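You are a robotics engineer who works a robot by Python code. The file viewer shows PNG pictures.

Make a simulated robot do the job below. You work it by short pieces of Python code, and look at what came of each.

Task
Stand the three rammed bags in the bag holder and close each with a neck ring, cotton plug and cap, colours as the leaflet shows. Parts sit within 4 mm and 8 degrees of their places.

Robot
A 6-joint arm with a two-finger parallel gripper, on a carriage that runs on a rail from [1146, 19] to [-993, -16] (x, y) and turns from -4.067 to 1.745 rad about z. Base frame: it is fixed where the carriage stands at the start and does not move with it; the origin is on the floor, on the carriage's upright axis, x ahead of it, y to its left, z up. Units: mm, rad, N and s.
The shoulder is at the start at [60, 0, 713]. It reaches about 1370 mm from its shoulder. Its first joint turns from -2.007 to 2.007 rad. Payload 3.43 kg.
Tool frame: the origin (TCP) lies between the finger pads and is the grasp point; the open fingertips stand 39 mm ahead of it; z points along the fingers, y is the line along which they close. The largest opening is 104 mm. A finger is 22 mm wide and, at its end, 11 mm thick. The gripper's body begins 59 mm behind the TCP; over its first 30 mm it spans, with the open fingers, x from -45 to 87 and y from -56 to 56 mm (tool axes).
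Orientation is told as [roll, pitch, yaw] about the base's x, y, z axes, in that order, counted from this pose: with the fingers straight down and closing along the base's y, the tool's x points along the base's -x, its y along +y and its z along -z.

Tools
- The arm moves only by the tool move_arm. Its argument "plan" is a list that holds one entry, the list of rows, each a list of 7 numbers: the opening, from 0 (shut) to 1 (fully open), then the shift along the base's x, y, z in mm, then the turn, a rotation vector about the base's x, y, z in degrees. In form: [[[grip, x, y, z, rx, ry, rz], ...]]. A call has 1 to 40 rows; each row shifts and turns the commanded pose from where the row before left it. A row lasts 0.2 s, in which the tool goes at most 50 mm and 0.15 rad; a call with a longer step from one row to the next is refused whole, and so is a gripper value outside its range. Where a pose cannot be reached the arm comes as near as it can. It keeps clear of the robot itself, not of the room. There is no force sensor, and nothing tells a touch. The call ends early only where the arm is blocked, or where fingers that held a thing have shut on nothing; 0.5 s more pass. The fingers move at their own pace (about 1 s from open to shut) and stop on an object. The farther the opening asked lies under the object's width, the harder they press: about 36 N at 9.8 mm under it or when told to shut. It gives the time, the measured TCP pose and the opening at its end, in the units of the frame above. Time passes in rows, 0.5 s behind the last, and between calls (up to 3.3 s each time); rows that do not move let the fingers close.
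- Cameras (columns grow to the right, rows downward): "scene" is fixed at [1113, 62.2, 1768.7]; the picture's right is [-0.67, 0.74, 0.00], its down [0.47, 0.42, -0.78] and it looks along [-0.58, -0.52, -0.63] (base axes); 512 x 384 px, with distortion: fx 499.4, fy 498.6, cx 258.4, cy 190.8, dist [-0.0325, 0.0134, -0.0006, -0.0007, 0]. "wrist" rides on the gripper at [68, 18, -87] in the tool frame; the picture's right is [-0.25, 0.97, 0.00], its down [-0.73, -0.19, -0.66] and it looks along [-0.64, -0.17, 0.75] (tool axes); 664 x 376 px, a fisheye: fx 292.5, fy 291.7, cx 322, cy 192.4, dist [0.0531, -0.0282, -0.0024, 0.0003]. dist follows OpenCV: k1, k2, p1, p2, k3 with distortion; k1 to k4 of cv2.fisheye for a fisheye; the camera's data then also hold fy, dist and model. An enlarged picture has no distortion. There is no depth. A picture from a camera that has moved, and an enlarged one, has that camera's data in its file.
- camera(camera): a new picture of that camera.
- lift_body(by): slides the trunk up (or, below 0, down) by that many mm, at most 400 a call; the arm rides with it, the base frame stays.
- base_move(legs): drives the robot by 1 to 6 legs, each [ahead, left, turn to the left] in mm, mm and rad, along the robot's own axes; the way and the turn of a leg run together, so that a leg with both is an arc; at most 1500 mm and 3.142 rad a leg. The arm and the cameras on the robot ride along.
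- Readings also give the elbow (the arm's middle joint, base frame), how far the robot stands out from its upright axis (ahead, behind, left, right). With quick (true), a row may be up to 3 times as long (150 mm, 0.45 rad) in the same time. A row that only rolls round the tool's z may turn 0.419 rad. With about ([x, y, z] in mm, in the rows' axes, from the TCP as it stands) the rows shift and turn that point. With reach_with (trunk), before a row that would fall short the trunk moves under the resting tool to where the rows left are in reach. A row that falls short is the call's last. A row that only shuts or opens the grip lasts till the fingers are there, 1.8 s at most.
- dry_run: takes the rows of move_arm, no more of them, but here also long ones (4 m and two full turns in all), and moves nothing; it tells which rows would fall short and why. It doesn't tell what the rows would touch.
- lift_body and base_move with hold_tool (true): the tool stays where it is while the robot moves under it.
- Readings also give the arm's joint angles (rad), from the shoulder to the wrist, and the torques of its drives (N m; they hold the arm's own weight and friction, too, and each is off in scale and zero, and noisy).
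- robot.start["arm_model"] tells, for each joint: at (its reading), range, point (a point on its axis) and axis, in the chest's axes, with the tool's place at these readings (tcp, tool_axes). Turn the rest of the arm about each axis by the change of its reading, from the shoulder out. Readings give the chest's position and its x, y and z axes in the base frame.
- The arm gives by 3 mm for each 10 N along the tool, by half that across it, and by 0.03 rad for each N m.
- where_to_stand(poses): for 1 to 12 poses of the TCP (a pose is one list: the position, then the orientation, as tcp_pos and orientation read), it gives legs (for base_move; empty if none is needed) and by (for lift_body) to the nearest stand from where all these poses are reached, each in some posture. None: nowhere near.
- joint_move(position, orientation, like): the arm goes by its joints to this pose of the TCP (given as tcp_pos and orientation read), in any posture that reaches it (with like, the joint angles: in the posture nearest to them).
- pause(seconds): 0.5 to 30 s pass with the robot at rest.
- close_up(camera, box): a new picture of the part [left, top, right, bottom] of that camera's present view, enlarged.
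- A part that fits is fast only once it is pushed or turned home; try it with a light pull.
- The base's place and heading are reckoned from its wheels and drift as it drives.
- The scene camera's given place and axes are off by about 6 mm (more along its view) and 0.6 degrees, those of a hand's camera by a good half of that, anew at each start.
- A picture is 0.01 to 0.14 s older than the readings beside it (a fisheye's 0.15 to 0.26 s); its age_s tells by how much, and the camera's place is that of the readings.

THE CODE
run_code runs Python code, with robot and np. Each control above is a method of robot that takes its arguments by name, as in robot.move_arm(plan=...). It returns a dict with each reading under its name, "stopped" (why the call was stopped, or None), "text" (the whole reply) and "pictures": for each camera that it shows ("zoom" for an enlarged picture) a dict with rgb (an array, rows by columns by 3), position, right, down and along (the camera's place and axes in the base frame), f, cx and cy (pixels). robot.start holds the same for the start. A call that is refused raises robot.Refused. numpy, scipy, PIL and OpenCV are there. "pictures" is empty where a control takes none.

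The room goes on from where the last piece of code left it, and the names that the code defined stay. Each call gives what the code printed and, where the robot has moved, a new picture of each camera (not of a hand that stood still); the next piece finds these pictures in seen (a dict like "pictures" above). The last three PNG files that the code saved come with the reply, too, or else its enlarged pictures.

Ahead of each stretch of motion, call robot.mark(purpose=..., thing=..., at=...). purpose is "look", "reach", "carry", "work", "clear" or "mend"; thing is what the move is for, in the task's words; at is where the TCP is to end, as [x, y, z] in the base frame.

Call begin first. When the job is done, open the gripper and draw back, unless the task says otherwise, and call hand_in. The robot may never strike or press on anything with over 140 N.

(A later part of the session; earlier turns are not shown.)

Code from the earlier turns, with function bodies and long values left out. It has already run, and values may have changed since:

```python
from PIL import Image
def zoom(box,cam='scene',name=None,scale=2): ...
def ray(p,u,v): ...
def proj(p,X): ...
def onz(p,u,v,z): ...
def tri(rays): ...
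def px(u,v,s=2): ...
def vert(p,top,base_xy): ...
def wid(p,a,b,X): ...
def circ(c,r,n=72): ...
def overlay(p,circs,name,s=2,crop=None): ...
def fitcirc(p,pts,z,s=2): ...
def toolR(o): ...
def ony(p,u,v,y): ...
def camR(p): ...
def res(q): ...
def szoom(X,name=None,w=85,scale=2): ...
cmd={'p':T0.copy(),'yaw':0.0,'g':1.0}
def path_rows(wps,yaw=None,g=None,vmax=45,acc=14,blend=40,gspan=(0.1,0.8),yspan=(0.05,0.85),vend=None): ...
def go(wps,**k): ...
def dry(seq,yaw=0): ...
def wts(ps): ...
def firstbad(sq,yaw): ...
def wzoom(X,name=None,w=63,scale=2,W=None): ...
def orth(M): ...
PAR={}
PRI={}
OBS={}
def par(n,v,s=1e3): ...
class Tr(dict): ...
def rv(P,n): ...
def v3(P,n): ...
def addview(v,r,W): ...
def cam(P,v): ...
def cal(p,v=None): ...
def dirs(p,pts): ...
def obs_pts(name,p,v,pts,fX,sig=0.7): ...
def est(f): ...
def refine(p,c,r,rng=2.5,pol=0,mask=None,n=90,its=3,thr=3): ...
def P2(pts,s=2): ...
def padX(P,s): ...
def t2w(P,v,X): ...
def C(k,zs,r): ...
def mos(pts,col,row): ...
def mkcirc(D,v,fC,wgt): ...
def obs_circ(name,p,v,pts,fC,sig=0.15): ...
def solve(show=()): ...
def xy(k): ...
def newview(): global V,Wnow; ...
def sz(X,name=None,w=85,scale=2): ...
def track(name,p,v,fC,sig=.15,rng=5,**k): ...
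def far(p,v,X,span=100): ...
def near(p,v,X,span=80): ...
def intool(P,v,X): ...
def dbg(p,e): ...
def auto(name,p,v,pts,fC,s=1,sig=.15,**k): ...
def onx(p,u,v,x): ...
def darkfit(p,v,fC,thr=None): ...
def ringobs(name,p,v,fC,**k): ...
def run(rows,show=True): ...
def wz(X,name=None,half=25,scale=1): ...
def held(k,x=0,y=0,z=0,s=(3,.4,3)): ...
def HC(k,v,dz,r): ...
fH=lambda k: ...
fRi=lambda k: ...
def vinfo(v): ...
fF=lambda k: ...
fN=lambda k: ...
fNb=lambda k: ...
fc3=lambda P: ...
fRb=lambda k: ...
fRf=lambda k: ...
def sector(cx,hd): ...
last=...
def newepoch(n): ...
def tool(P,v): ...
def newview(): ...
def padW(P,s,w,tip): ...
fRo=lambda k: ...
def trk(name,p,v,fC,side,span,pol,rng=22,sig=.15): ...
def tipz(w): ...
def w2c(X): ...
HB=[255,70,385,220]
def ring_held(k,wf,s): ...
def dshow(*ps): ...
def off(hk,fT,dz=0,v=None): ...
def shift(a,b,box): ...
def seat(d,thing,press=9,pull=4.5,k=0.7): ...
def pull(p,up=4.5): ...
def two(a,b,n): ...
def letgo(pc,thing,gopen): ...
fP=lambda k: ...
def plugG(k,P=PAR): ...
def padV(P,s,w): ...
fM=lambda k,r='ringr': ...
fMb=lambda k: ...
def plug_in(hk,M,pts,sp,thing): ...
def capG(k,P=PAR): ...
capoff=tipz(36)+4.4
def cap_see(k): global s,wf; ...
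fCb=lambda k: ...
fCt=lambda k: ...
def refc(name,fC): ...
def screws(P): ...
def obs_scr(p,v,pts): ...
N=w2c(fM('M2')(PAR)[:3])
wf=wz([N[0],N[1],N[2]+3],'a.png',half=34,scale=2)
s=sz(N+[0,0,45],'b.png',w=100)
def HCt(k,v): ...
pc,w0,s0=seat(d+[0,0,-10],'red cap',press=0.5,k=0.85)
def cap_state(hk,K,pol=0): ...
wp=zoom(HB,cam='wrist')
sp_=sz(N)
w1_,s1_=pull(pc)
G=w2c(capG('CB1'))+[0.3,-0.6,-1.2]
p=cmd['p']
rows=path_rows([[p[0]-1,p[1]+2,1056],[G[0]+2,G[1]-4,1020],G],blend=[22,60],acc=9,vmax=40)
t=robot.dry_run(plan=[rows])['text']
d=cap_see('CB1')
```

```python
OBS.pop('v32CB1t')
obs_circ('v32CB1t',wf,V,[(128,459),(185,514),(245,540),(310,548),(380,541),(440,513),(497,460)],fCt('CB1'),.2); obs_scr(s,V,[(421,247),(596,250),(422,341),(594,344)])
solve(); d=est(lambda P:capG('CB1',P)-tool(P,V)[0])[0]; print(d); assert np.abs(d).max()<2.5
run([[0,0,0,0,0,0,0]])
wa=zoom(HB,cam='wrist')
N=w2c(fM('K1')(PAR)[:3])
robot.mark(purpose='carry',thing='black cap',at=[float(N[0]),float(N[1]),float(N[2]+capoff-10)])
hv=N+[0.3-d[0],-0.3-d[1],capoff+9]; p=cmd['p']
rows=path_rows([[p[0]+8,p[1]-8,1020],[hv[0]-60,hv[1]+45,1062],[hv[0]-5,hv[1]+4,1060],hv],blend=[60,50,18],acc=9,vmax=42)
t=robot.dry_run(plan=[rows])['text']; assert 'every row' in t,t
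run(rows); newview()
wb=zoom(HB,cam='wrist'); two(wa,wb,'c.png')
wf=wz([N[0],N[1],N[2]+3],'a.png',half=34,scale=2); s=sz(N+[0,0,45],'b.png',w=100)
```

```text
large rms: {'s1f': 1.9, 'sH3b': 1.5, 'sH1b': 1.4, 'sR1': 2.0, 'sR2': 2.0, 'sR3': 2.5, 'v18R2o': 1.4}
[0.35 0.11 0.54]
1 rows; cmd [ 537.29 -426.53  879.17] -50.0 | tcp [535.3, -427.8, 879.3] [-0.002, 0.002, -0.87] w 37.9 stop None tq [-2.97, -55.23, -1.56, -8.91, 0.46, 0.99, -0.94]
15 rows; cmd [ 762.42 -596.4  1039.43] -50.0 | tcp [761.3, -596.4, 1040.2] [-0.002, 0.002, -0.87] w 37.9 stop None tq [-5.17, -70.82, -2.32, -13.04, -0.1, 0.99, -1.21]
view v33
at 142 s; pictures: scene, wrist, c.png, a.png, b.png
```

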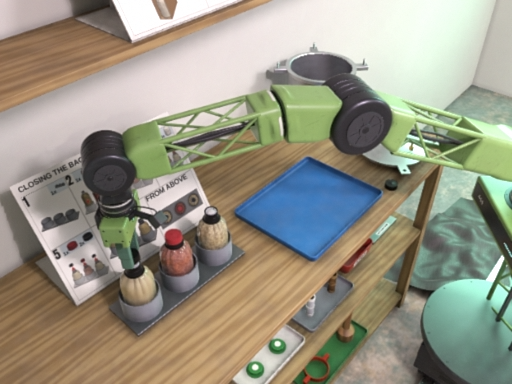

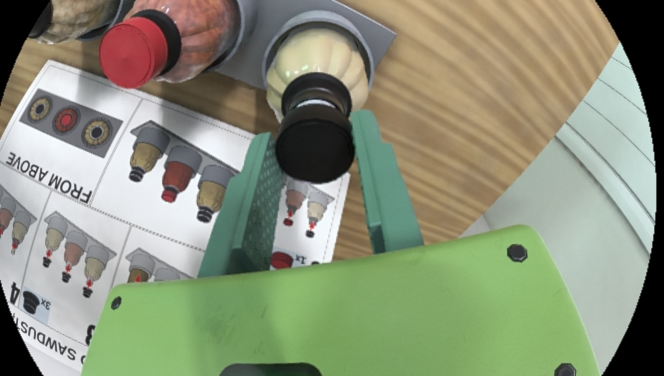

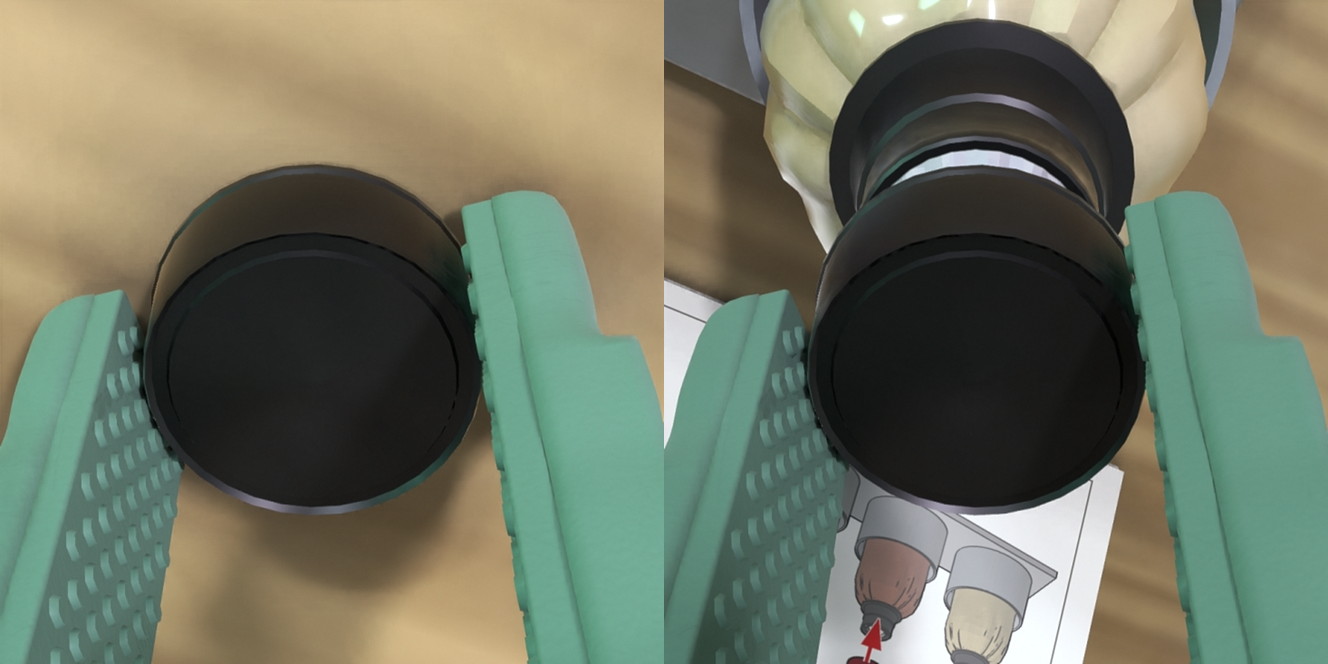

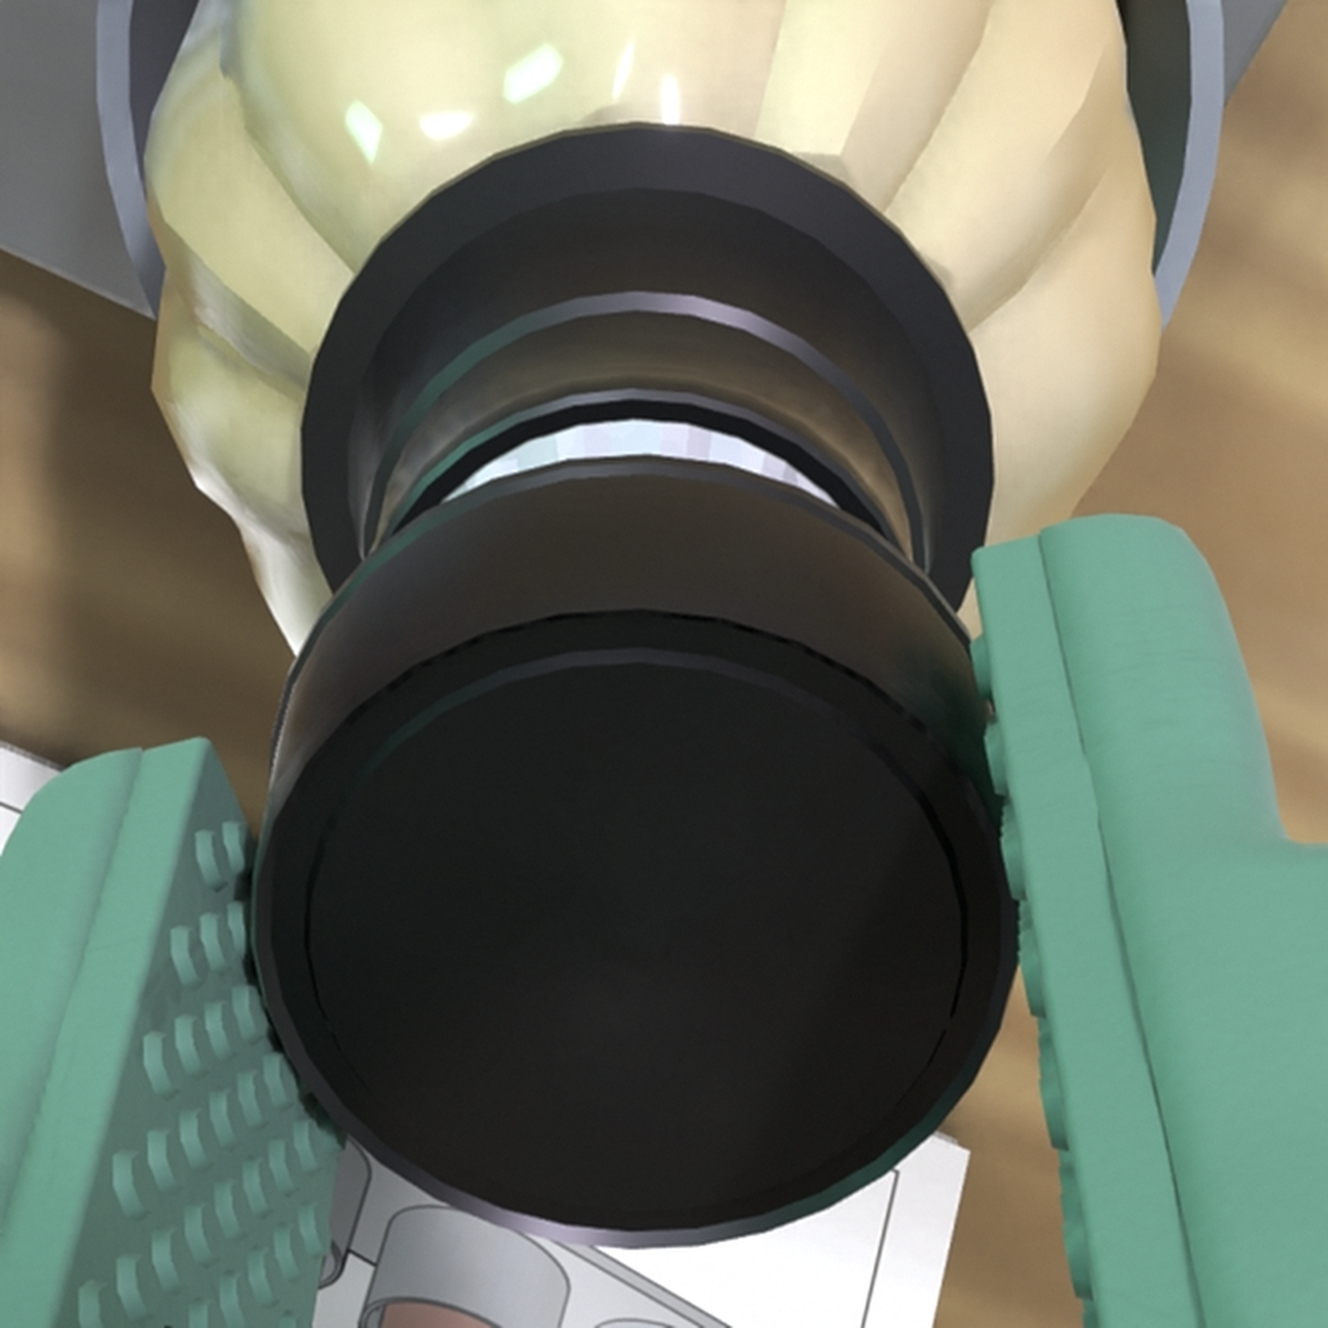

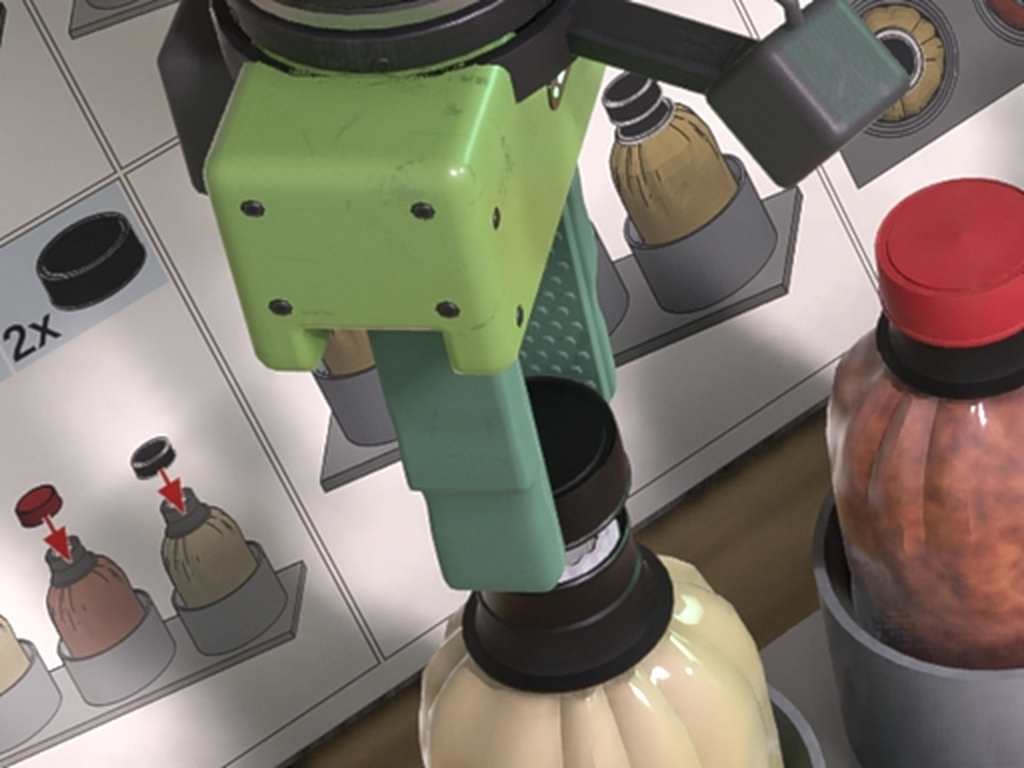

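```python
def cap_hover(hk,K,scr,shb,sht):
    held(hk,0,0,32,(1.5,.4,1.2))
    trk(V+'hb',wa,V,HC(hk,V,[],'capb2'),'near',55,1); trk(V+'ht',wf,V,HCt(hk,V),'far',50,1)
    trk(V+'Kb',wf,V,fMb(K),'near',85,1)
    obs_scr(s,V,scr)
    s2=sz(N); trk(V+'sKb',s2,None,fMb(K),'near',85,1)
    obs_circ(V+'shb',s,None,P2(shb),HC(hk,V,[],'capb'),.3)
    obs_circ(V+'sht',s,None,P2(sht),(lambda f:lambda P:(*f(P)[:3],P['capr']))(HCt(hk,V)),.3)
    solve(show=[hk+'.',K+'.']); d=off(hk,fM(K)); dshow(wa,wf,s2); return d
d=cap_hover('hCB1','K1',[(252,208),(423,210),(281,307),(448,309)],[(568,544),(595,532),(618,510),(630,485)],[(535,377),(570,381),(598,396),(614,420)])
```

```text
v33hb 27 shift [ 0.14 -0.46] dr -0.23
v33ht 23 shift [ 0.4  -0.93] dr 0.06
v33Kb 42 shift [-1.26  0.45] dr -0.22
v33sKb 38 shift [0.06 0.12] dr -0.13
large rms: {'padL': 1.4, 's1f': 1.9, 'sH3b': 1.5, 'sH1b': 1.4, 'sR1': 2.0, 'sR2': 2.0, 'sR3': 2.5, 'v18R2o': 1.4, 'v33shb': 2.5, 'v33sht': 1.5}
hCB10=-0.60(0.14)  hCB11=-0.16(0.10)  hCB12=31.43(0.32)
K1x=762.15(0.30)  K1y=-596.60(0.38)
target - held (array([ -0.63,   1.02, -12.62]), array([0.1 , 0.16, 0.27]))
v33 [ 762.59 -597.08 1041.86] {'Ta': array([ 761.3, -596.4, 1040.2]), 'Tb': array([ 762.43, -596.59, 1041.41]), 'cmd': array([ 762.42, -596.4 , 1039.43])}
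at 142 s; pictures: a.png
```

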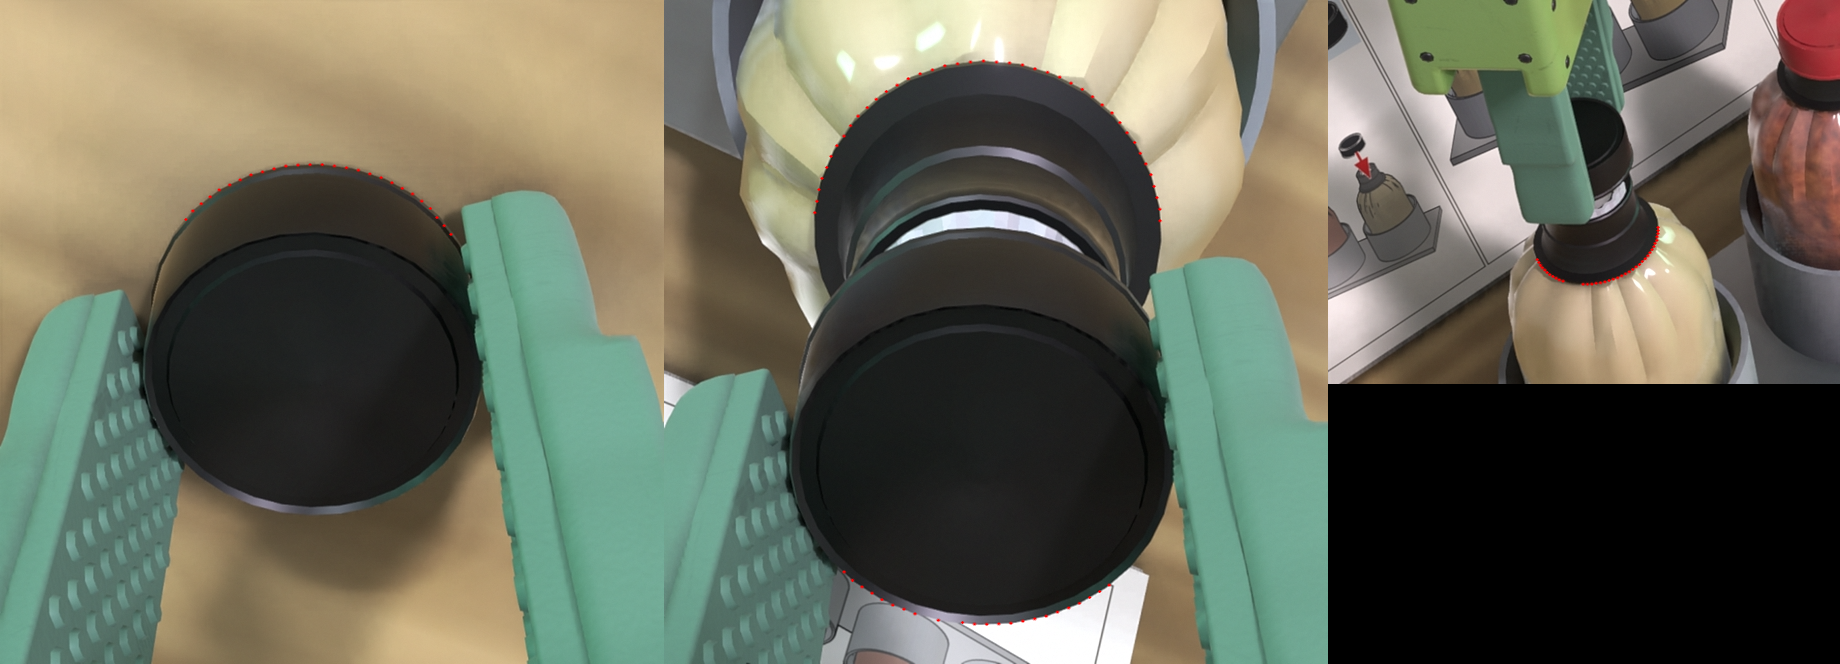

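```python
def cap_on(d,thing):
    global pc
    z0=last['tcp_pos'][2]
    pc,w0,s0=seat(d+[0,0,-10],thing,press=0.5,k=0.85)
    print('went down',z0-last['tcp_pos'][2],'of',10-d[2])
    assert last['stopped'] is None and z0-last['tcp_pos'][2]>10-d[2]-3.5
    run([[0,0,0,-3,0,0,0],[0,0,0,-3.5,0,0,0],[0,0,0,-2.5,0,0,0]]); wp=zoom(HB,cam='wrist'); sp_=sz(N)
    print('press: bag in wrist',shift(w0,wp,(230,10,400,125)),'cap in wrist',shift(w0,wp,(220,470,420,530)))
    pc[2]=last['tcp_pos'][2]-1.0
    w1_,s1_=pull(pc)
    print('pull: bag in wrist',shift(wp,w1_,(230,10,400,125)),'bag in scene',shift(sp_,s1_,(230,300,330,375)),'hand in scene',shift(sp_,s1_,(130,20,290,120)))
    two(wp,w1_,'a.png');two(sp_,s1_,'c.png')
cap_on(d,'black cap')
```

```text
5 rows; cmd [ 761.89 -595.53 1016.31] -50.0 | tcp [761.1, -595.0, 1018.6] [-0.004, 0.002, -0.87] w 37.9 stop None tq [-4.67, -69.56, -0.77, -10.81, 0.38, 1.64, -1.17]
went down 21.600000000000023 of 22.62437232141292
3 rows; cmd [ 761.89 -595.53 1007.31] -50.0 | tcp [761.1, -595.2, 1018.4] [-0.002, 0.0, -0.87] w 37.9 stop None tq [-3.86, -51.71, -3.08, -3.44, 0.08, 0.93, -0.78]
press: bag in wrist [0.17 0.11 1.  ] cap in wrist [ 0.24 -0.04  1.  ]
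3 rows; cmd [ 761.89 -595.53 1021.9 ] -50.0 | tcp [761.5, -595.3, 1022.4] [-0.002, 0.002, -0.87] w 37.9 stop None tq [-3.03, -73.46, -1.58, -12.13, 0.21, 1.0, -0.68]
pull: bag in wrist [ 0.19 -0.27  1.  ] bag in scene [-4.01 -8.55  0.99] hand in scene [-4.7  -9.14  0.99]
at 145 s; pictures: scene, wrist, a.png, c.png
```

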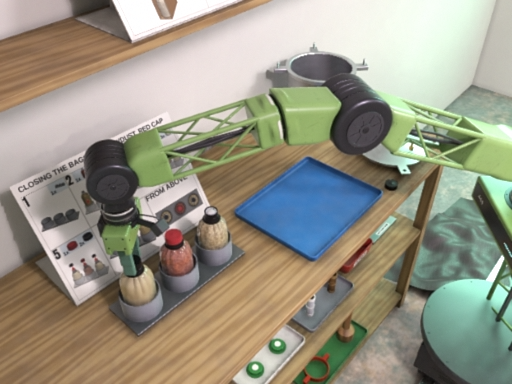

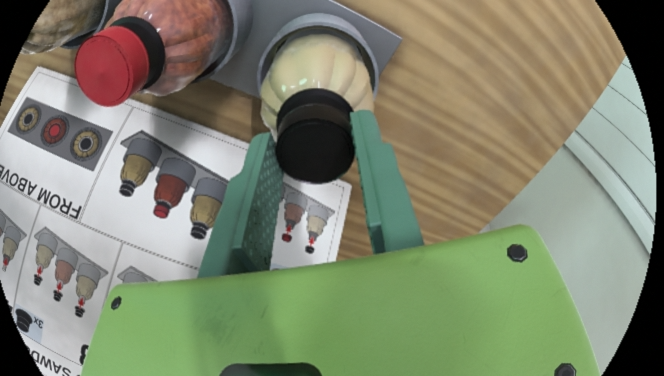

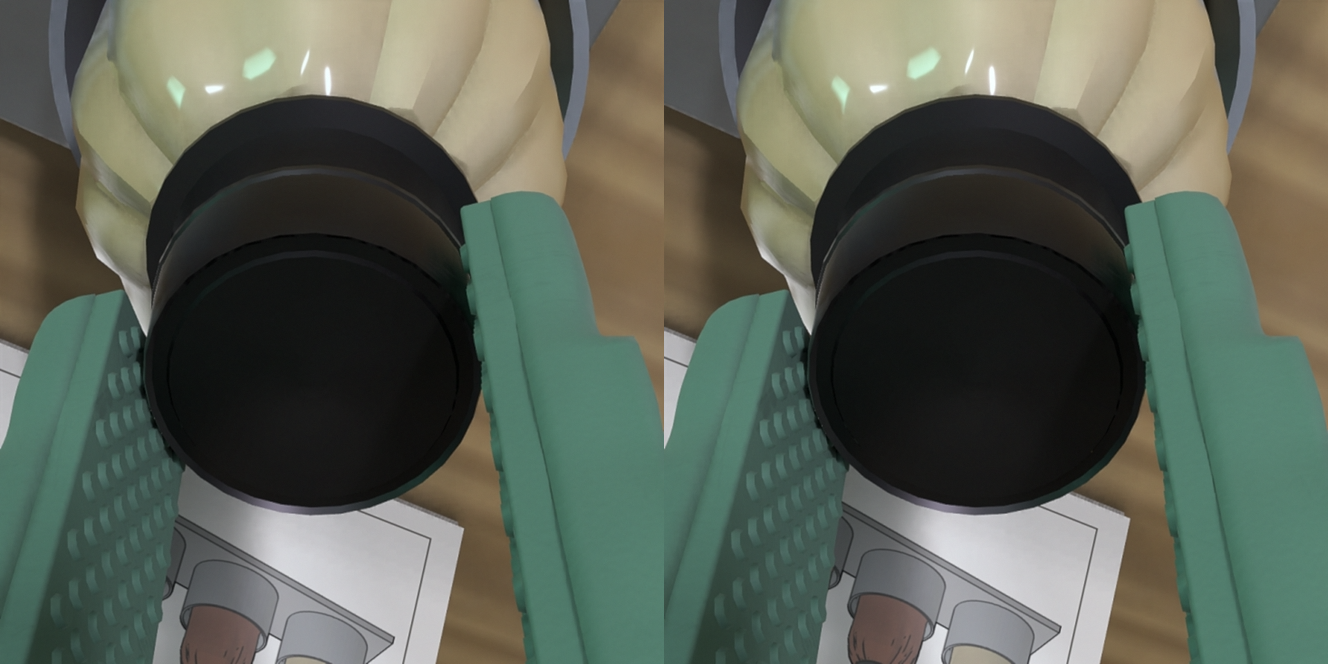

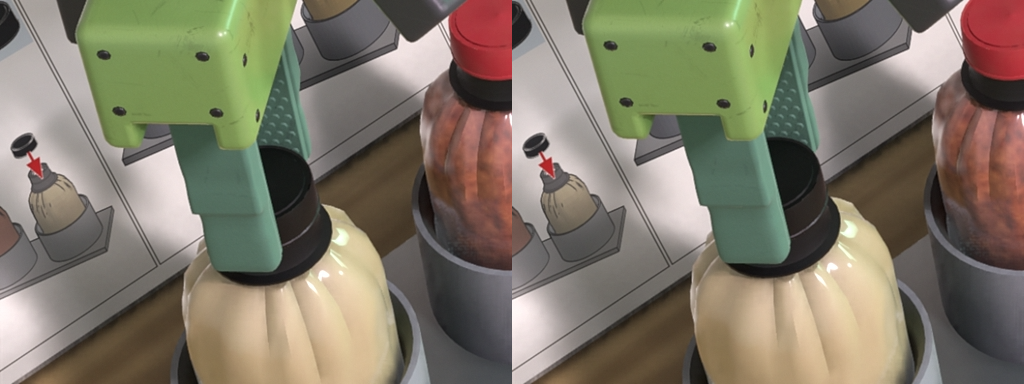

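```python
letgo(pc,'black cap',0.48)
G=w2c(capG('CB2')); robot.mark(purpose='reach',thing='second black cap',at=[float(x) for x in G]); p=cmd['p']
dv=np.array([-125,-2.05])
rows=path_rows([[p[0]-2,p[1]+1,1058],[520,-510,1058],[G[0]-dv[0],G[1]-dv[1],945]],blend=[22,100],acc=10,vmax=45)
t=robot.dry_run(plan=[rows])['text']; assert 'every row' in t,t
run(rows); assert last['stopped'] is None
hd=last['robot x, y, heading'][2]
last=robot.base_move(legs=[[float(dv@[np.cos(hd),np.sin(hd)]),float(dv@[-np.sin(hd),np.cos(hd)]),0]]); print(last['text'])
cmd['p']=np.array(last['tcp_pos']); cmd['yaw']=float(np.degrees(last['orientation'][2]))
newepoch('e2'); PRI['e2x']=(0,4); newview()
wf=wz([*xy('CB2'),856],half=32); s=sz([*xy('CB2'),940],'b.png',w=110)
trk(V+'c',wf,V,fCb('CB2'),'near',70,1,rng=60); trk(V+'ct',wf,V,fCt('CB2'),'far',70,1,rng=60); dshow(wf)
s_=sz([*xy('K1'),980],'c.png')
```

```text
3 rows; cmd [ 761.89 -595.53 1017.4 ] -50.0 | tcp [761.0, -594.6, 1018.8] [-0.002, 0.002, -0.87] w 49.9 stop None tq [-2.52, -70.9, -1.85, -11.35, 0.16, 1.17, -0.84]
20 rows; cmd [ 135.88 -398.23  945.  ] -50.0 | tcp [135.1, -397.6, 948.1] [-0.002, 0.002, -0.87] w 49.9 stop None tq [-4.47, -30.5, -0.68, -1.83, 0.03, 1.15, -0.82]
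clock: 151.9
tcp_pos: [13.2, -399.4, 947.7]
orientation: [-0.002, 0.002, -0.87]
gripper_width: 49.9
joint angles: [0.007, 0.386, 0.0, 2.485, -0.007, 0.274, 0.038]
joint torques: [-3.4, -30.48, -2.19, -1.27, 0.03, 1.02, -0.89]
elbow: [-95.8, -273.3, 1594.6]
trunk travel left (down, up): [-586.0, 404.0]
robot x, y, heading: [-339.1, -6.6, -0.837]
stands out: [1233.0, 684.0, 1379.0, 753.0]
chest position: [-339.2, -5.2, 971.8]
chest axes: [[0.6717, -0.7408, 0.0001], [0.7408, 0.6717, -0.0001], [0.0, 0.0001, 1.0]]
view v34
v34c 35 shift [ 0.52 -0.21] dr -0.19
v34ct 33 shift [ 0.63 -0.43] dr 0.09
at 152 s; pictures: scene, wrist, b.png, a.png, c.png
```

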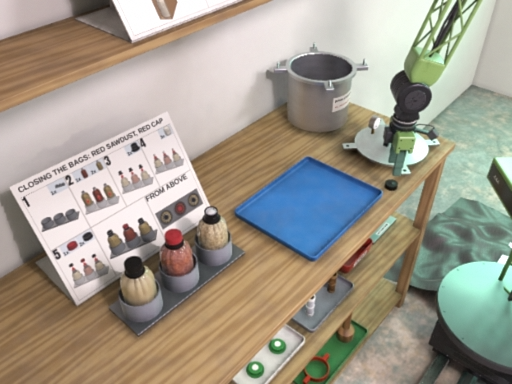

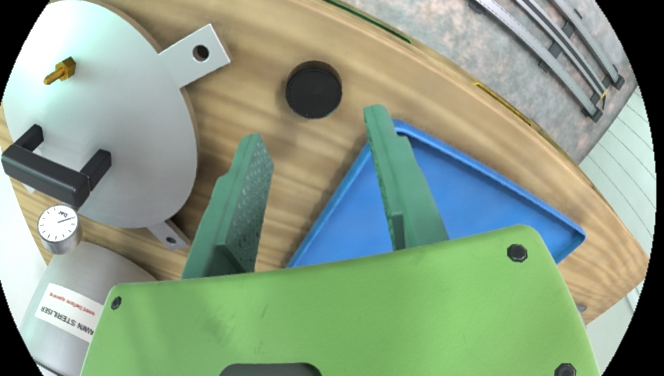

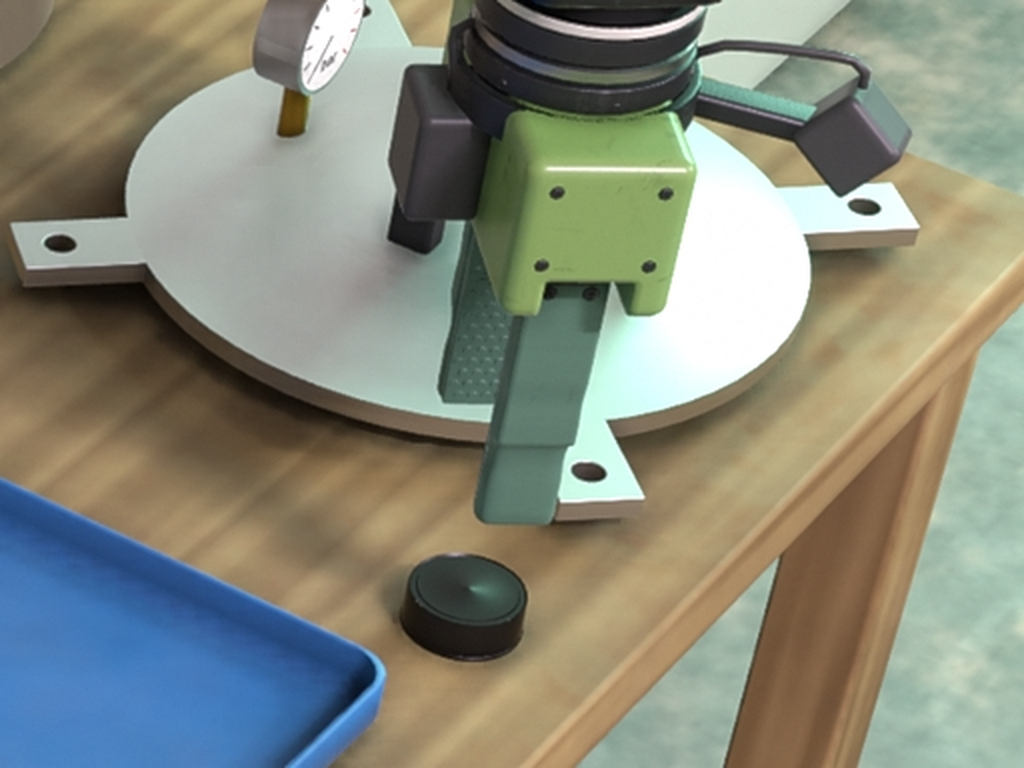

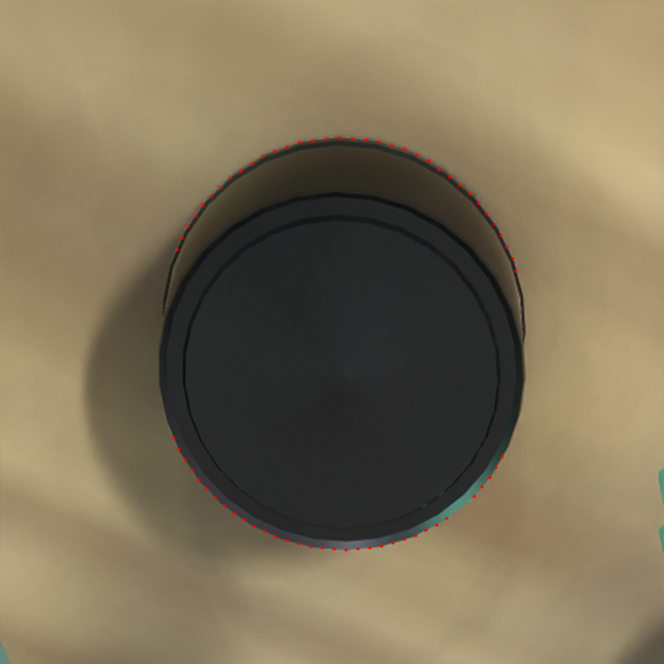

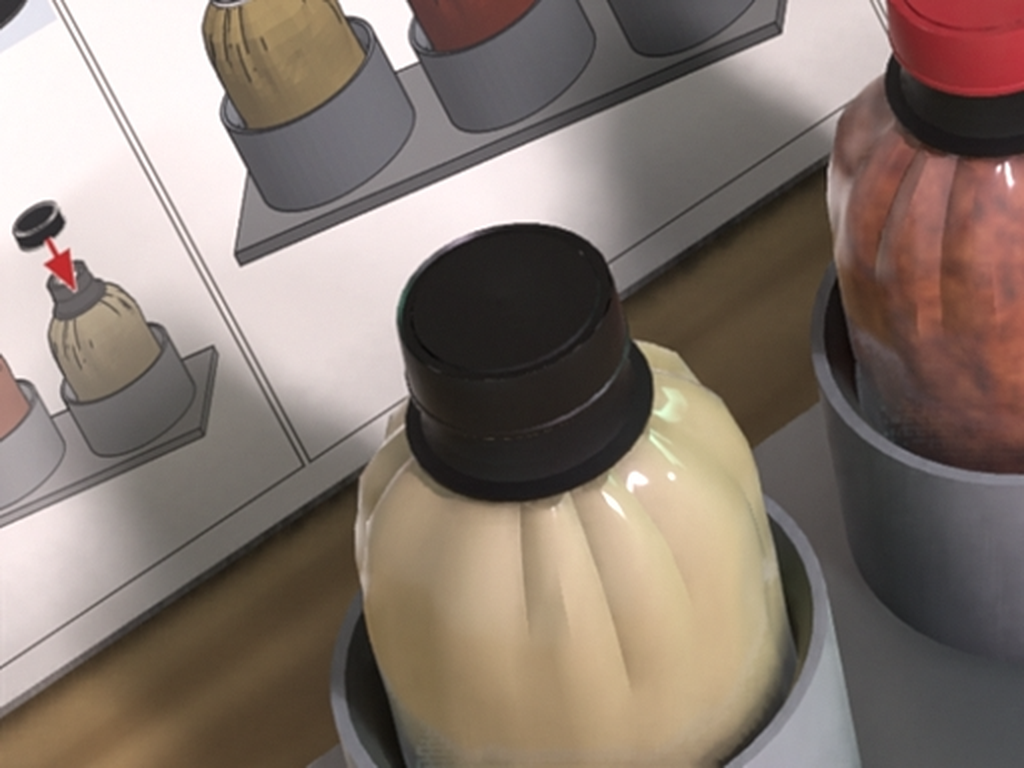

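```python
obs_scr(s,V,[(557,192),(666,193),(541,265),(649,266)])
solve(show=['e2.']); d=est(lambda P:capG('CB2',P)-tool(P,V)[0]); print(d); vinfo(V); d=d[0]
assert np.abs(d[:2]).max()<5 and -71<d[2]<-64
rows=path_rows([cmd['p']+[d[0],d[1],-30],cmd['p']+d+[0,0,1.2]],blend=15,acc=7)
t=robot.dry_run(plan=[rows])['text']; assert 'every row' in t,t
run(rows+[[0,0,0,0,0,0,0],[0,0,0,0,0,0,0]]); assert last['stopped'] is None and 34<last['gripper_width']<40
wa=zoom(HB,cam='wrist')
N=w2c(fM('K3')(PAR)[:3])
robot.mark(purpose='carry',thing='second black cap',at=[float(N[0]),float(N[1]),float(N[2]+capoff-10)])
hv=N+[0,0,capoff+12]; p=cmd['p']
rows=path_rows([[p[0]+2,p[1]-2,960],[380,-545,1056],[hv[0]-15,hv[1]+4,1058],hv],blend=[50,80,25],acc=9,vmax=45)
t=robot.dry_run(plan=[rows])['text']; assert 'every row' in t,t
run(rows); newview()
wb=zoom(HB,cam='wrist'); two(wa,wb,'c.png')
wf=wz([N[0],N[1],N[2]+3],'a.png',half=34,scale=2); s=sz(N+[0,0,45],'b.png',w=100)
```

```text
large rms: {'padL': 1.4, 's1f': 1.9, 'sH3b': 1.5, 'sH1b': 1.4, 'sR1': 2.0, 'sR2': 2.0, 'sR3': 2.5, 'v18R2o': 1.4, 'v33shb': 2.5, 'v33sht': 1.5}
e2x=-0.04(1.30)  e2y=0.29(0.89)  e2z=-0.19(0.53)  e2a=-0.07(0.16)
(array([ -2.49,   0.05, -66.82]), array([0.17, 0.18, 0.39]))
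v34 [  13.4  -399.95  947.29] {'Ta': array([  13.2, -399.4,  947.7]), 'Tb': array([  14.68, -400.47,  947.62]), 'cmd': array([  13.2, -399.4,  947.7])}
8 rows; cmd [  10.71 -399.35  882.08] -49.8 | tcp [9.4, -399.5, 884.5] [-0.002, 0.004, -0.87] w 37.1 stop None tq [-2.72, -36.62, -1.24, 0.33, 0.37, 1.05, -0.76]
19 rows; cmd [ 542.23 -591.13 1042.7 ] -49.8 | tcp [542.5, -592.7, 1042.7] [-0.002, 0.004, -0.87] w 37.1 stop None tq [-1.52, -65.14, -0.33, -12.35, 0.42, 0.96, -1.2]
view v35
at 159 s; pictures: scene, wrist, c.png, a.png, b.png
```

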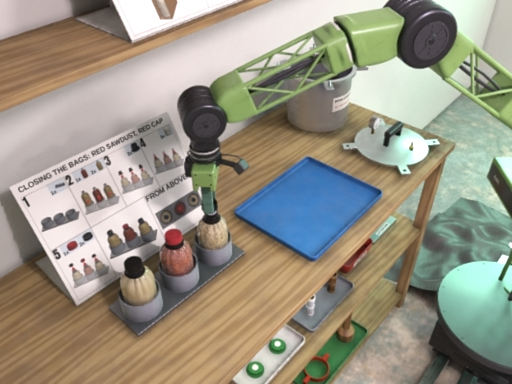

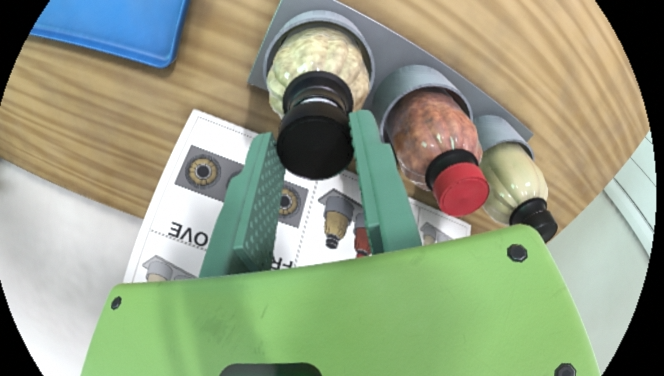

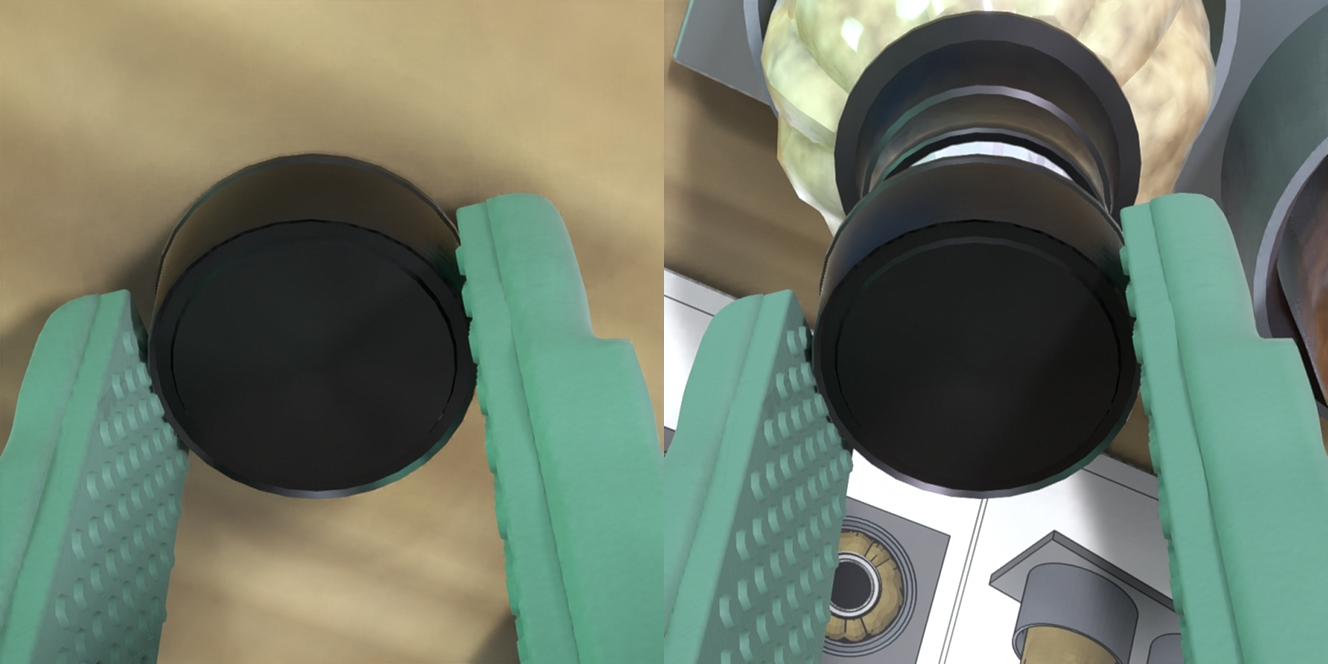

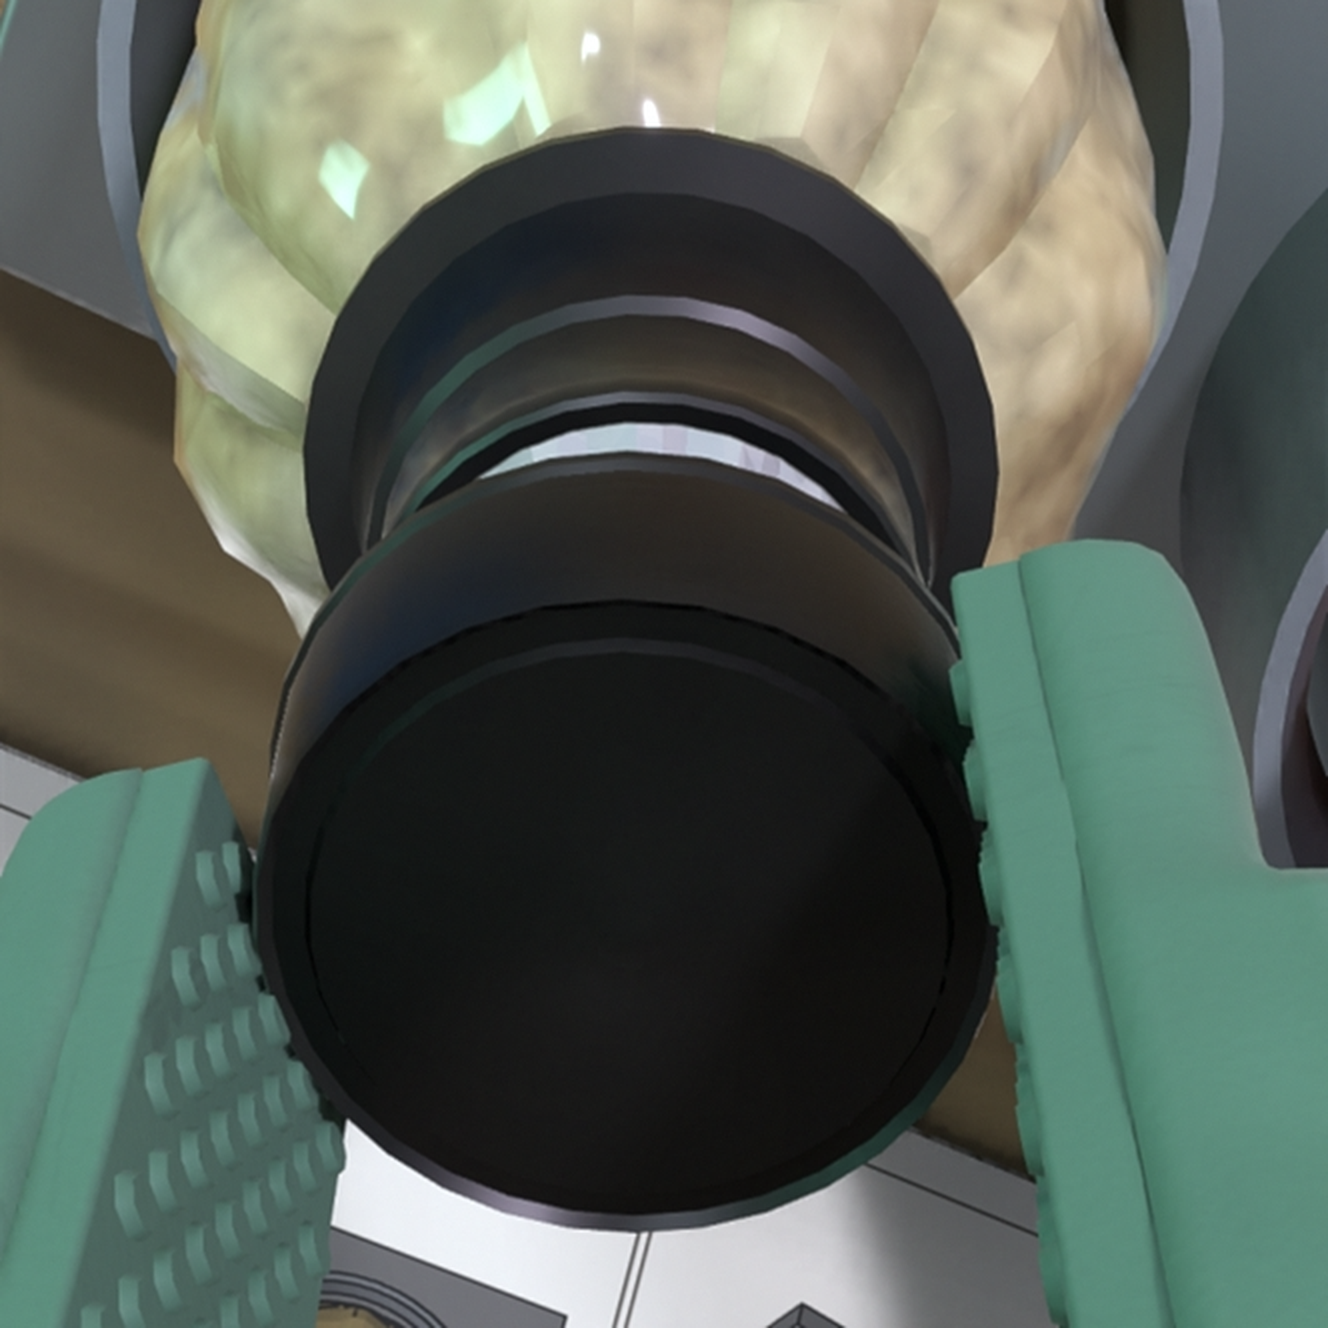

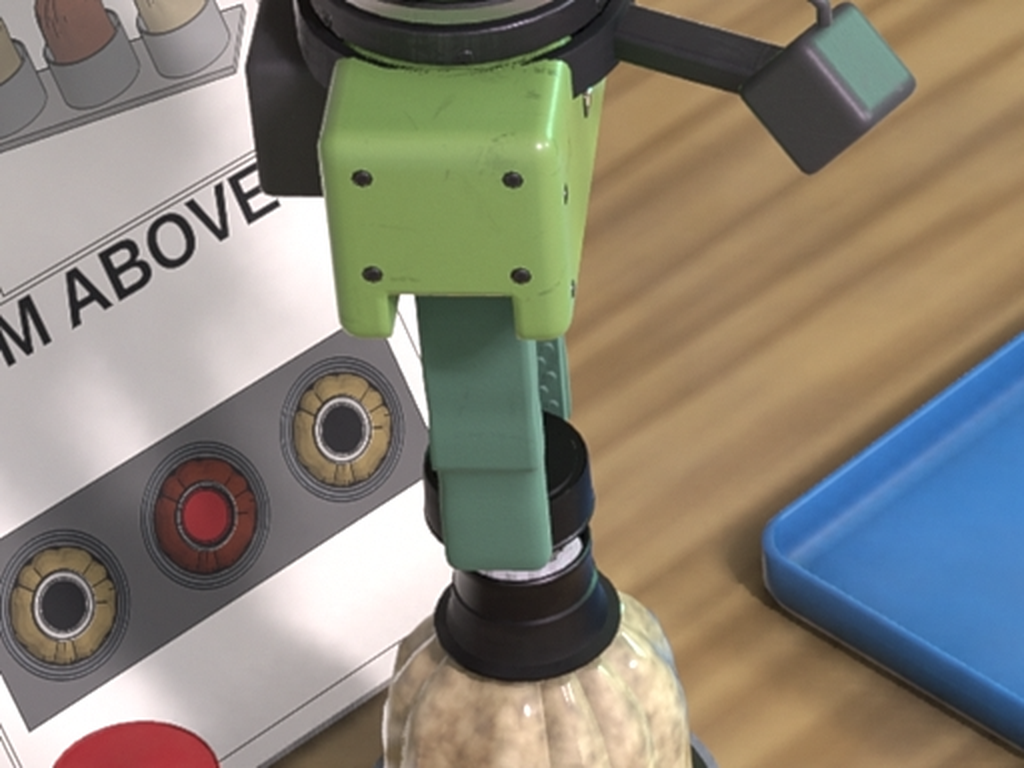

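```python
hk,K='hCB2','K3'
held(hk,-1,0,36,(1.5,.4,1.5))
trk(V+'hb',wa,V,HC(hk,V,[],'capb2'),'near',55,1); trk(V+'ht',wf,V,HCt(hk,V),'far',50,1)
trk(V+'Kb',wf,V,fMb(K),'near',85,1,rng=35)
obs_scr(s,V,[(362,178),(513,179),(372,274),(520,275)])
s2=sz(N); trk(V+'sKb',s2,None,fMb(K),'near',85,1)
obs_circ(V+'shb',s,None,P2([(426,518),(441,541),(556,548),(580,533),(594,508)]),HC(hk,V,[],'capb'),.3)
solve(show=[hk+'.',K+'.']); d=off(hk,fM(K)); dshow(wa,wf,s2)
```

```text
v35hb 28 shift [-0.2  -0.08] dr -0.31
v35ht 25 shift [ 0.15 -0.72] dr 0.12
v35Kb 42 shift [-0.31  0.52] dr -0.02
v35sKb 36 shift [0.25 0.14] dr -0.19
large rms: {'padL': 1.4, 's1f': 1.9, 'sH3b': 1.5, 'sH1b': 1.4, 'sR1': 2.0, 'sR2': 2.0, 'sR3': 2.5, 'v18R2o': 1.4, 'v33shb': 2.5, 'v33sht': 1.5}
hCB20=-0.75(0.14)  hCB21=-0.12(0.10)  hCB22=34.75(0.32)
K3x=541.47(0.29)  K3y=-591.96(0.29)
target - held (array([-0.5 ,  2.32, -9.34]), array([0.11, 0.15, 0.28]))
v35 [ 541.76 -593.68 1041.89] {'Ta': array([ 542.5, -592.7, 1042.7]), 'Tb': array([ 541.75, -592.07, 1041.93]), 'cmd': array([ 542.23, -591.13, 1042.7 ])}
at 159 s; pictures: a.png
```

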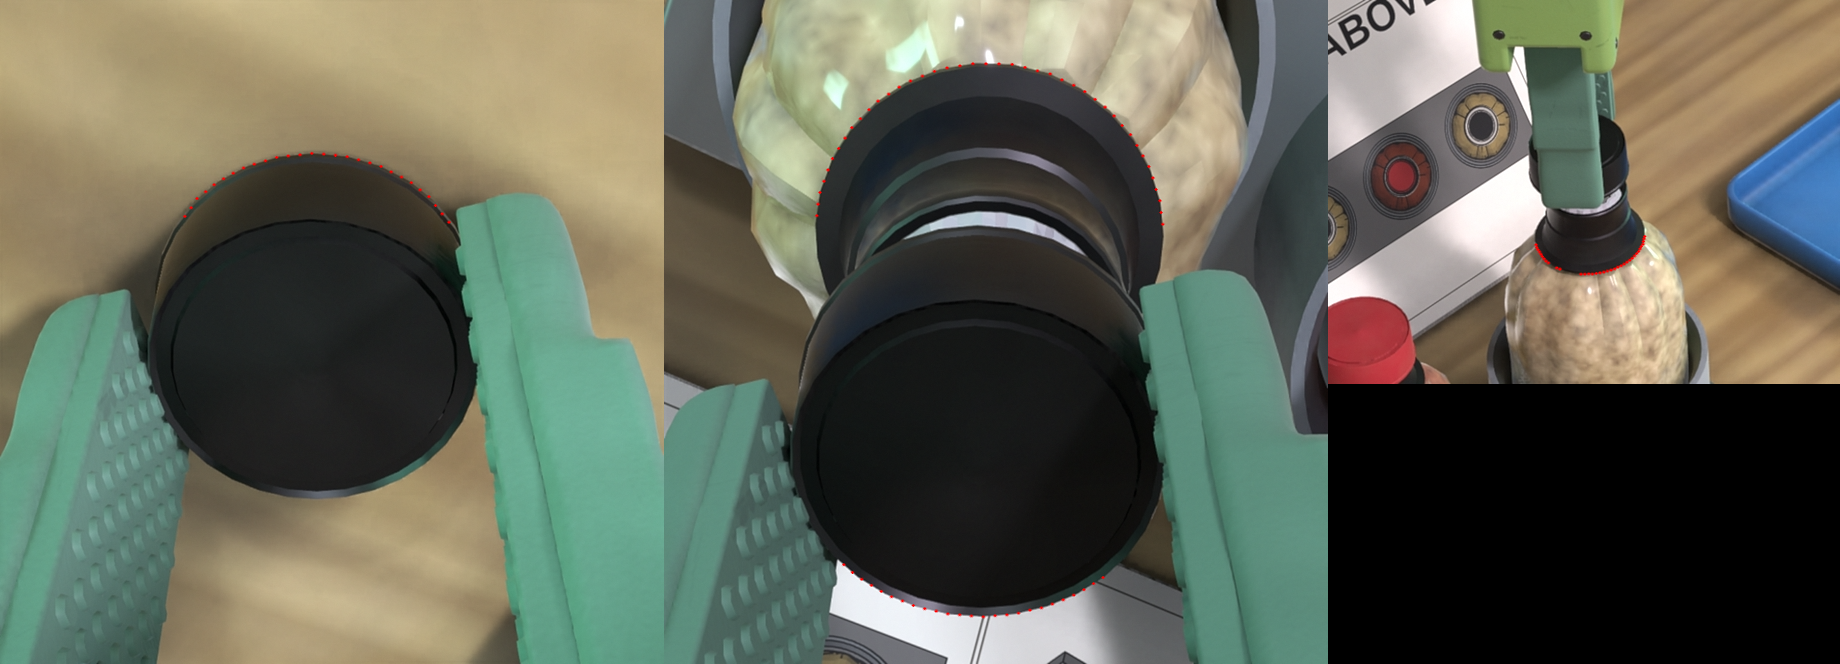

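```python
def seat(d,thing,press=9,pull=4.5,k=0.7):
    p=cmd['p']+[k*d[0],k*d[1],d[2]]
    robot.mark(purpose='work',thing=thing,at=[float(x) for x in p])
    run(path_rows([[p[0],p[1],cmd['p'][2]-3.5],p-[0,0,press]],blend=2,acc=3,vmax=6))
    return p,zoom(HB,cam='wrist'),sz(N)
cap_on(d,'second black cap')
```

```text
5 rows; cmd [ 541.8  -589.15 1022.86] -49.8 | tcp [541.3, -590.5, 1023.5] [-0.004, 0.004, -0.87] w 37.1 stop None tq [-2.81, -61.06, 0.41, -10.26, 0.42, 1.11, -1.01]
went down 19.200000000000045 of 19.34417535699015
3 rows; cmd [ 541.8  -589.15 1013.86] -49.8 | tcp [540.7, -590.7, 1022.0] [-0.004, 0.0, -0.87] w 37.1 stop None tq [-3.43, -48.07, -2.06, -3.77, 0.46, 1.03, -1.4]
press: bag in wrist [2.71 6.62 1.  ] cap in wrist [1.16 0.5  0.99]
3 rows; cmd [ 541.8  -589.15 1025.5 ] -49.8 | tcp [541.5, -591.3, 1024.8] [-0.002, 0.004, -0.87] w 37.1 stop None tq [-1.4, -67.71, -1.65, -12.93, 0.21, 0.86, -0.96]
pull: bag in wrist [ 0.37 -0.25  1.  ] bag in scene [-0.19 -3.41  1.  ] hand in scene [-1.25 -3.99  0.93]
at 162 s; pictures: scene, wrist, a.png, c.png
```

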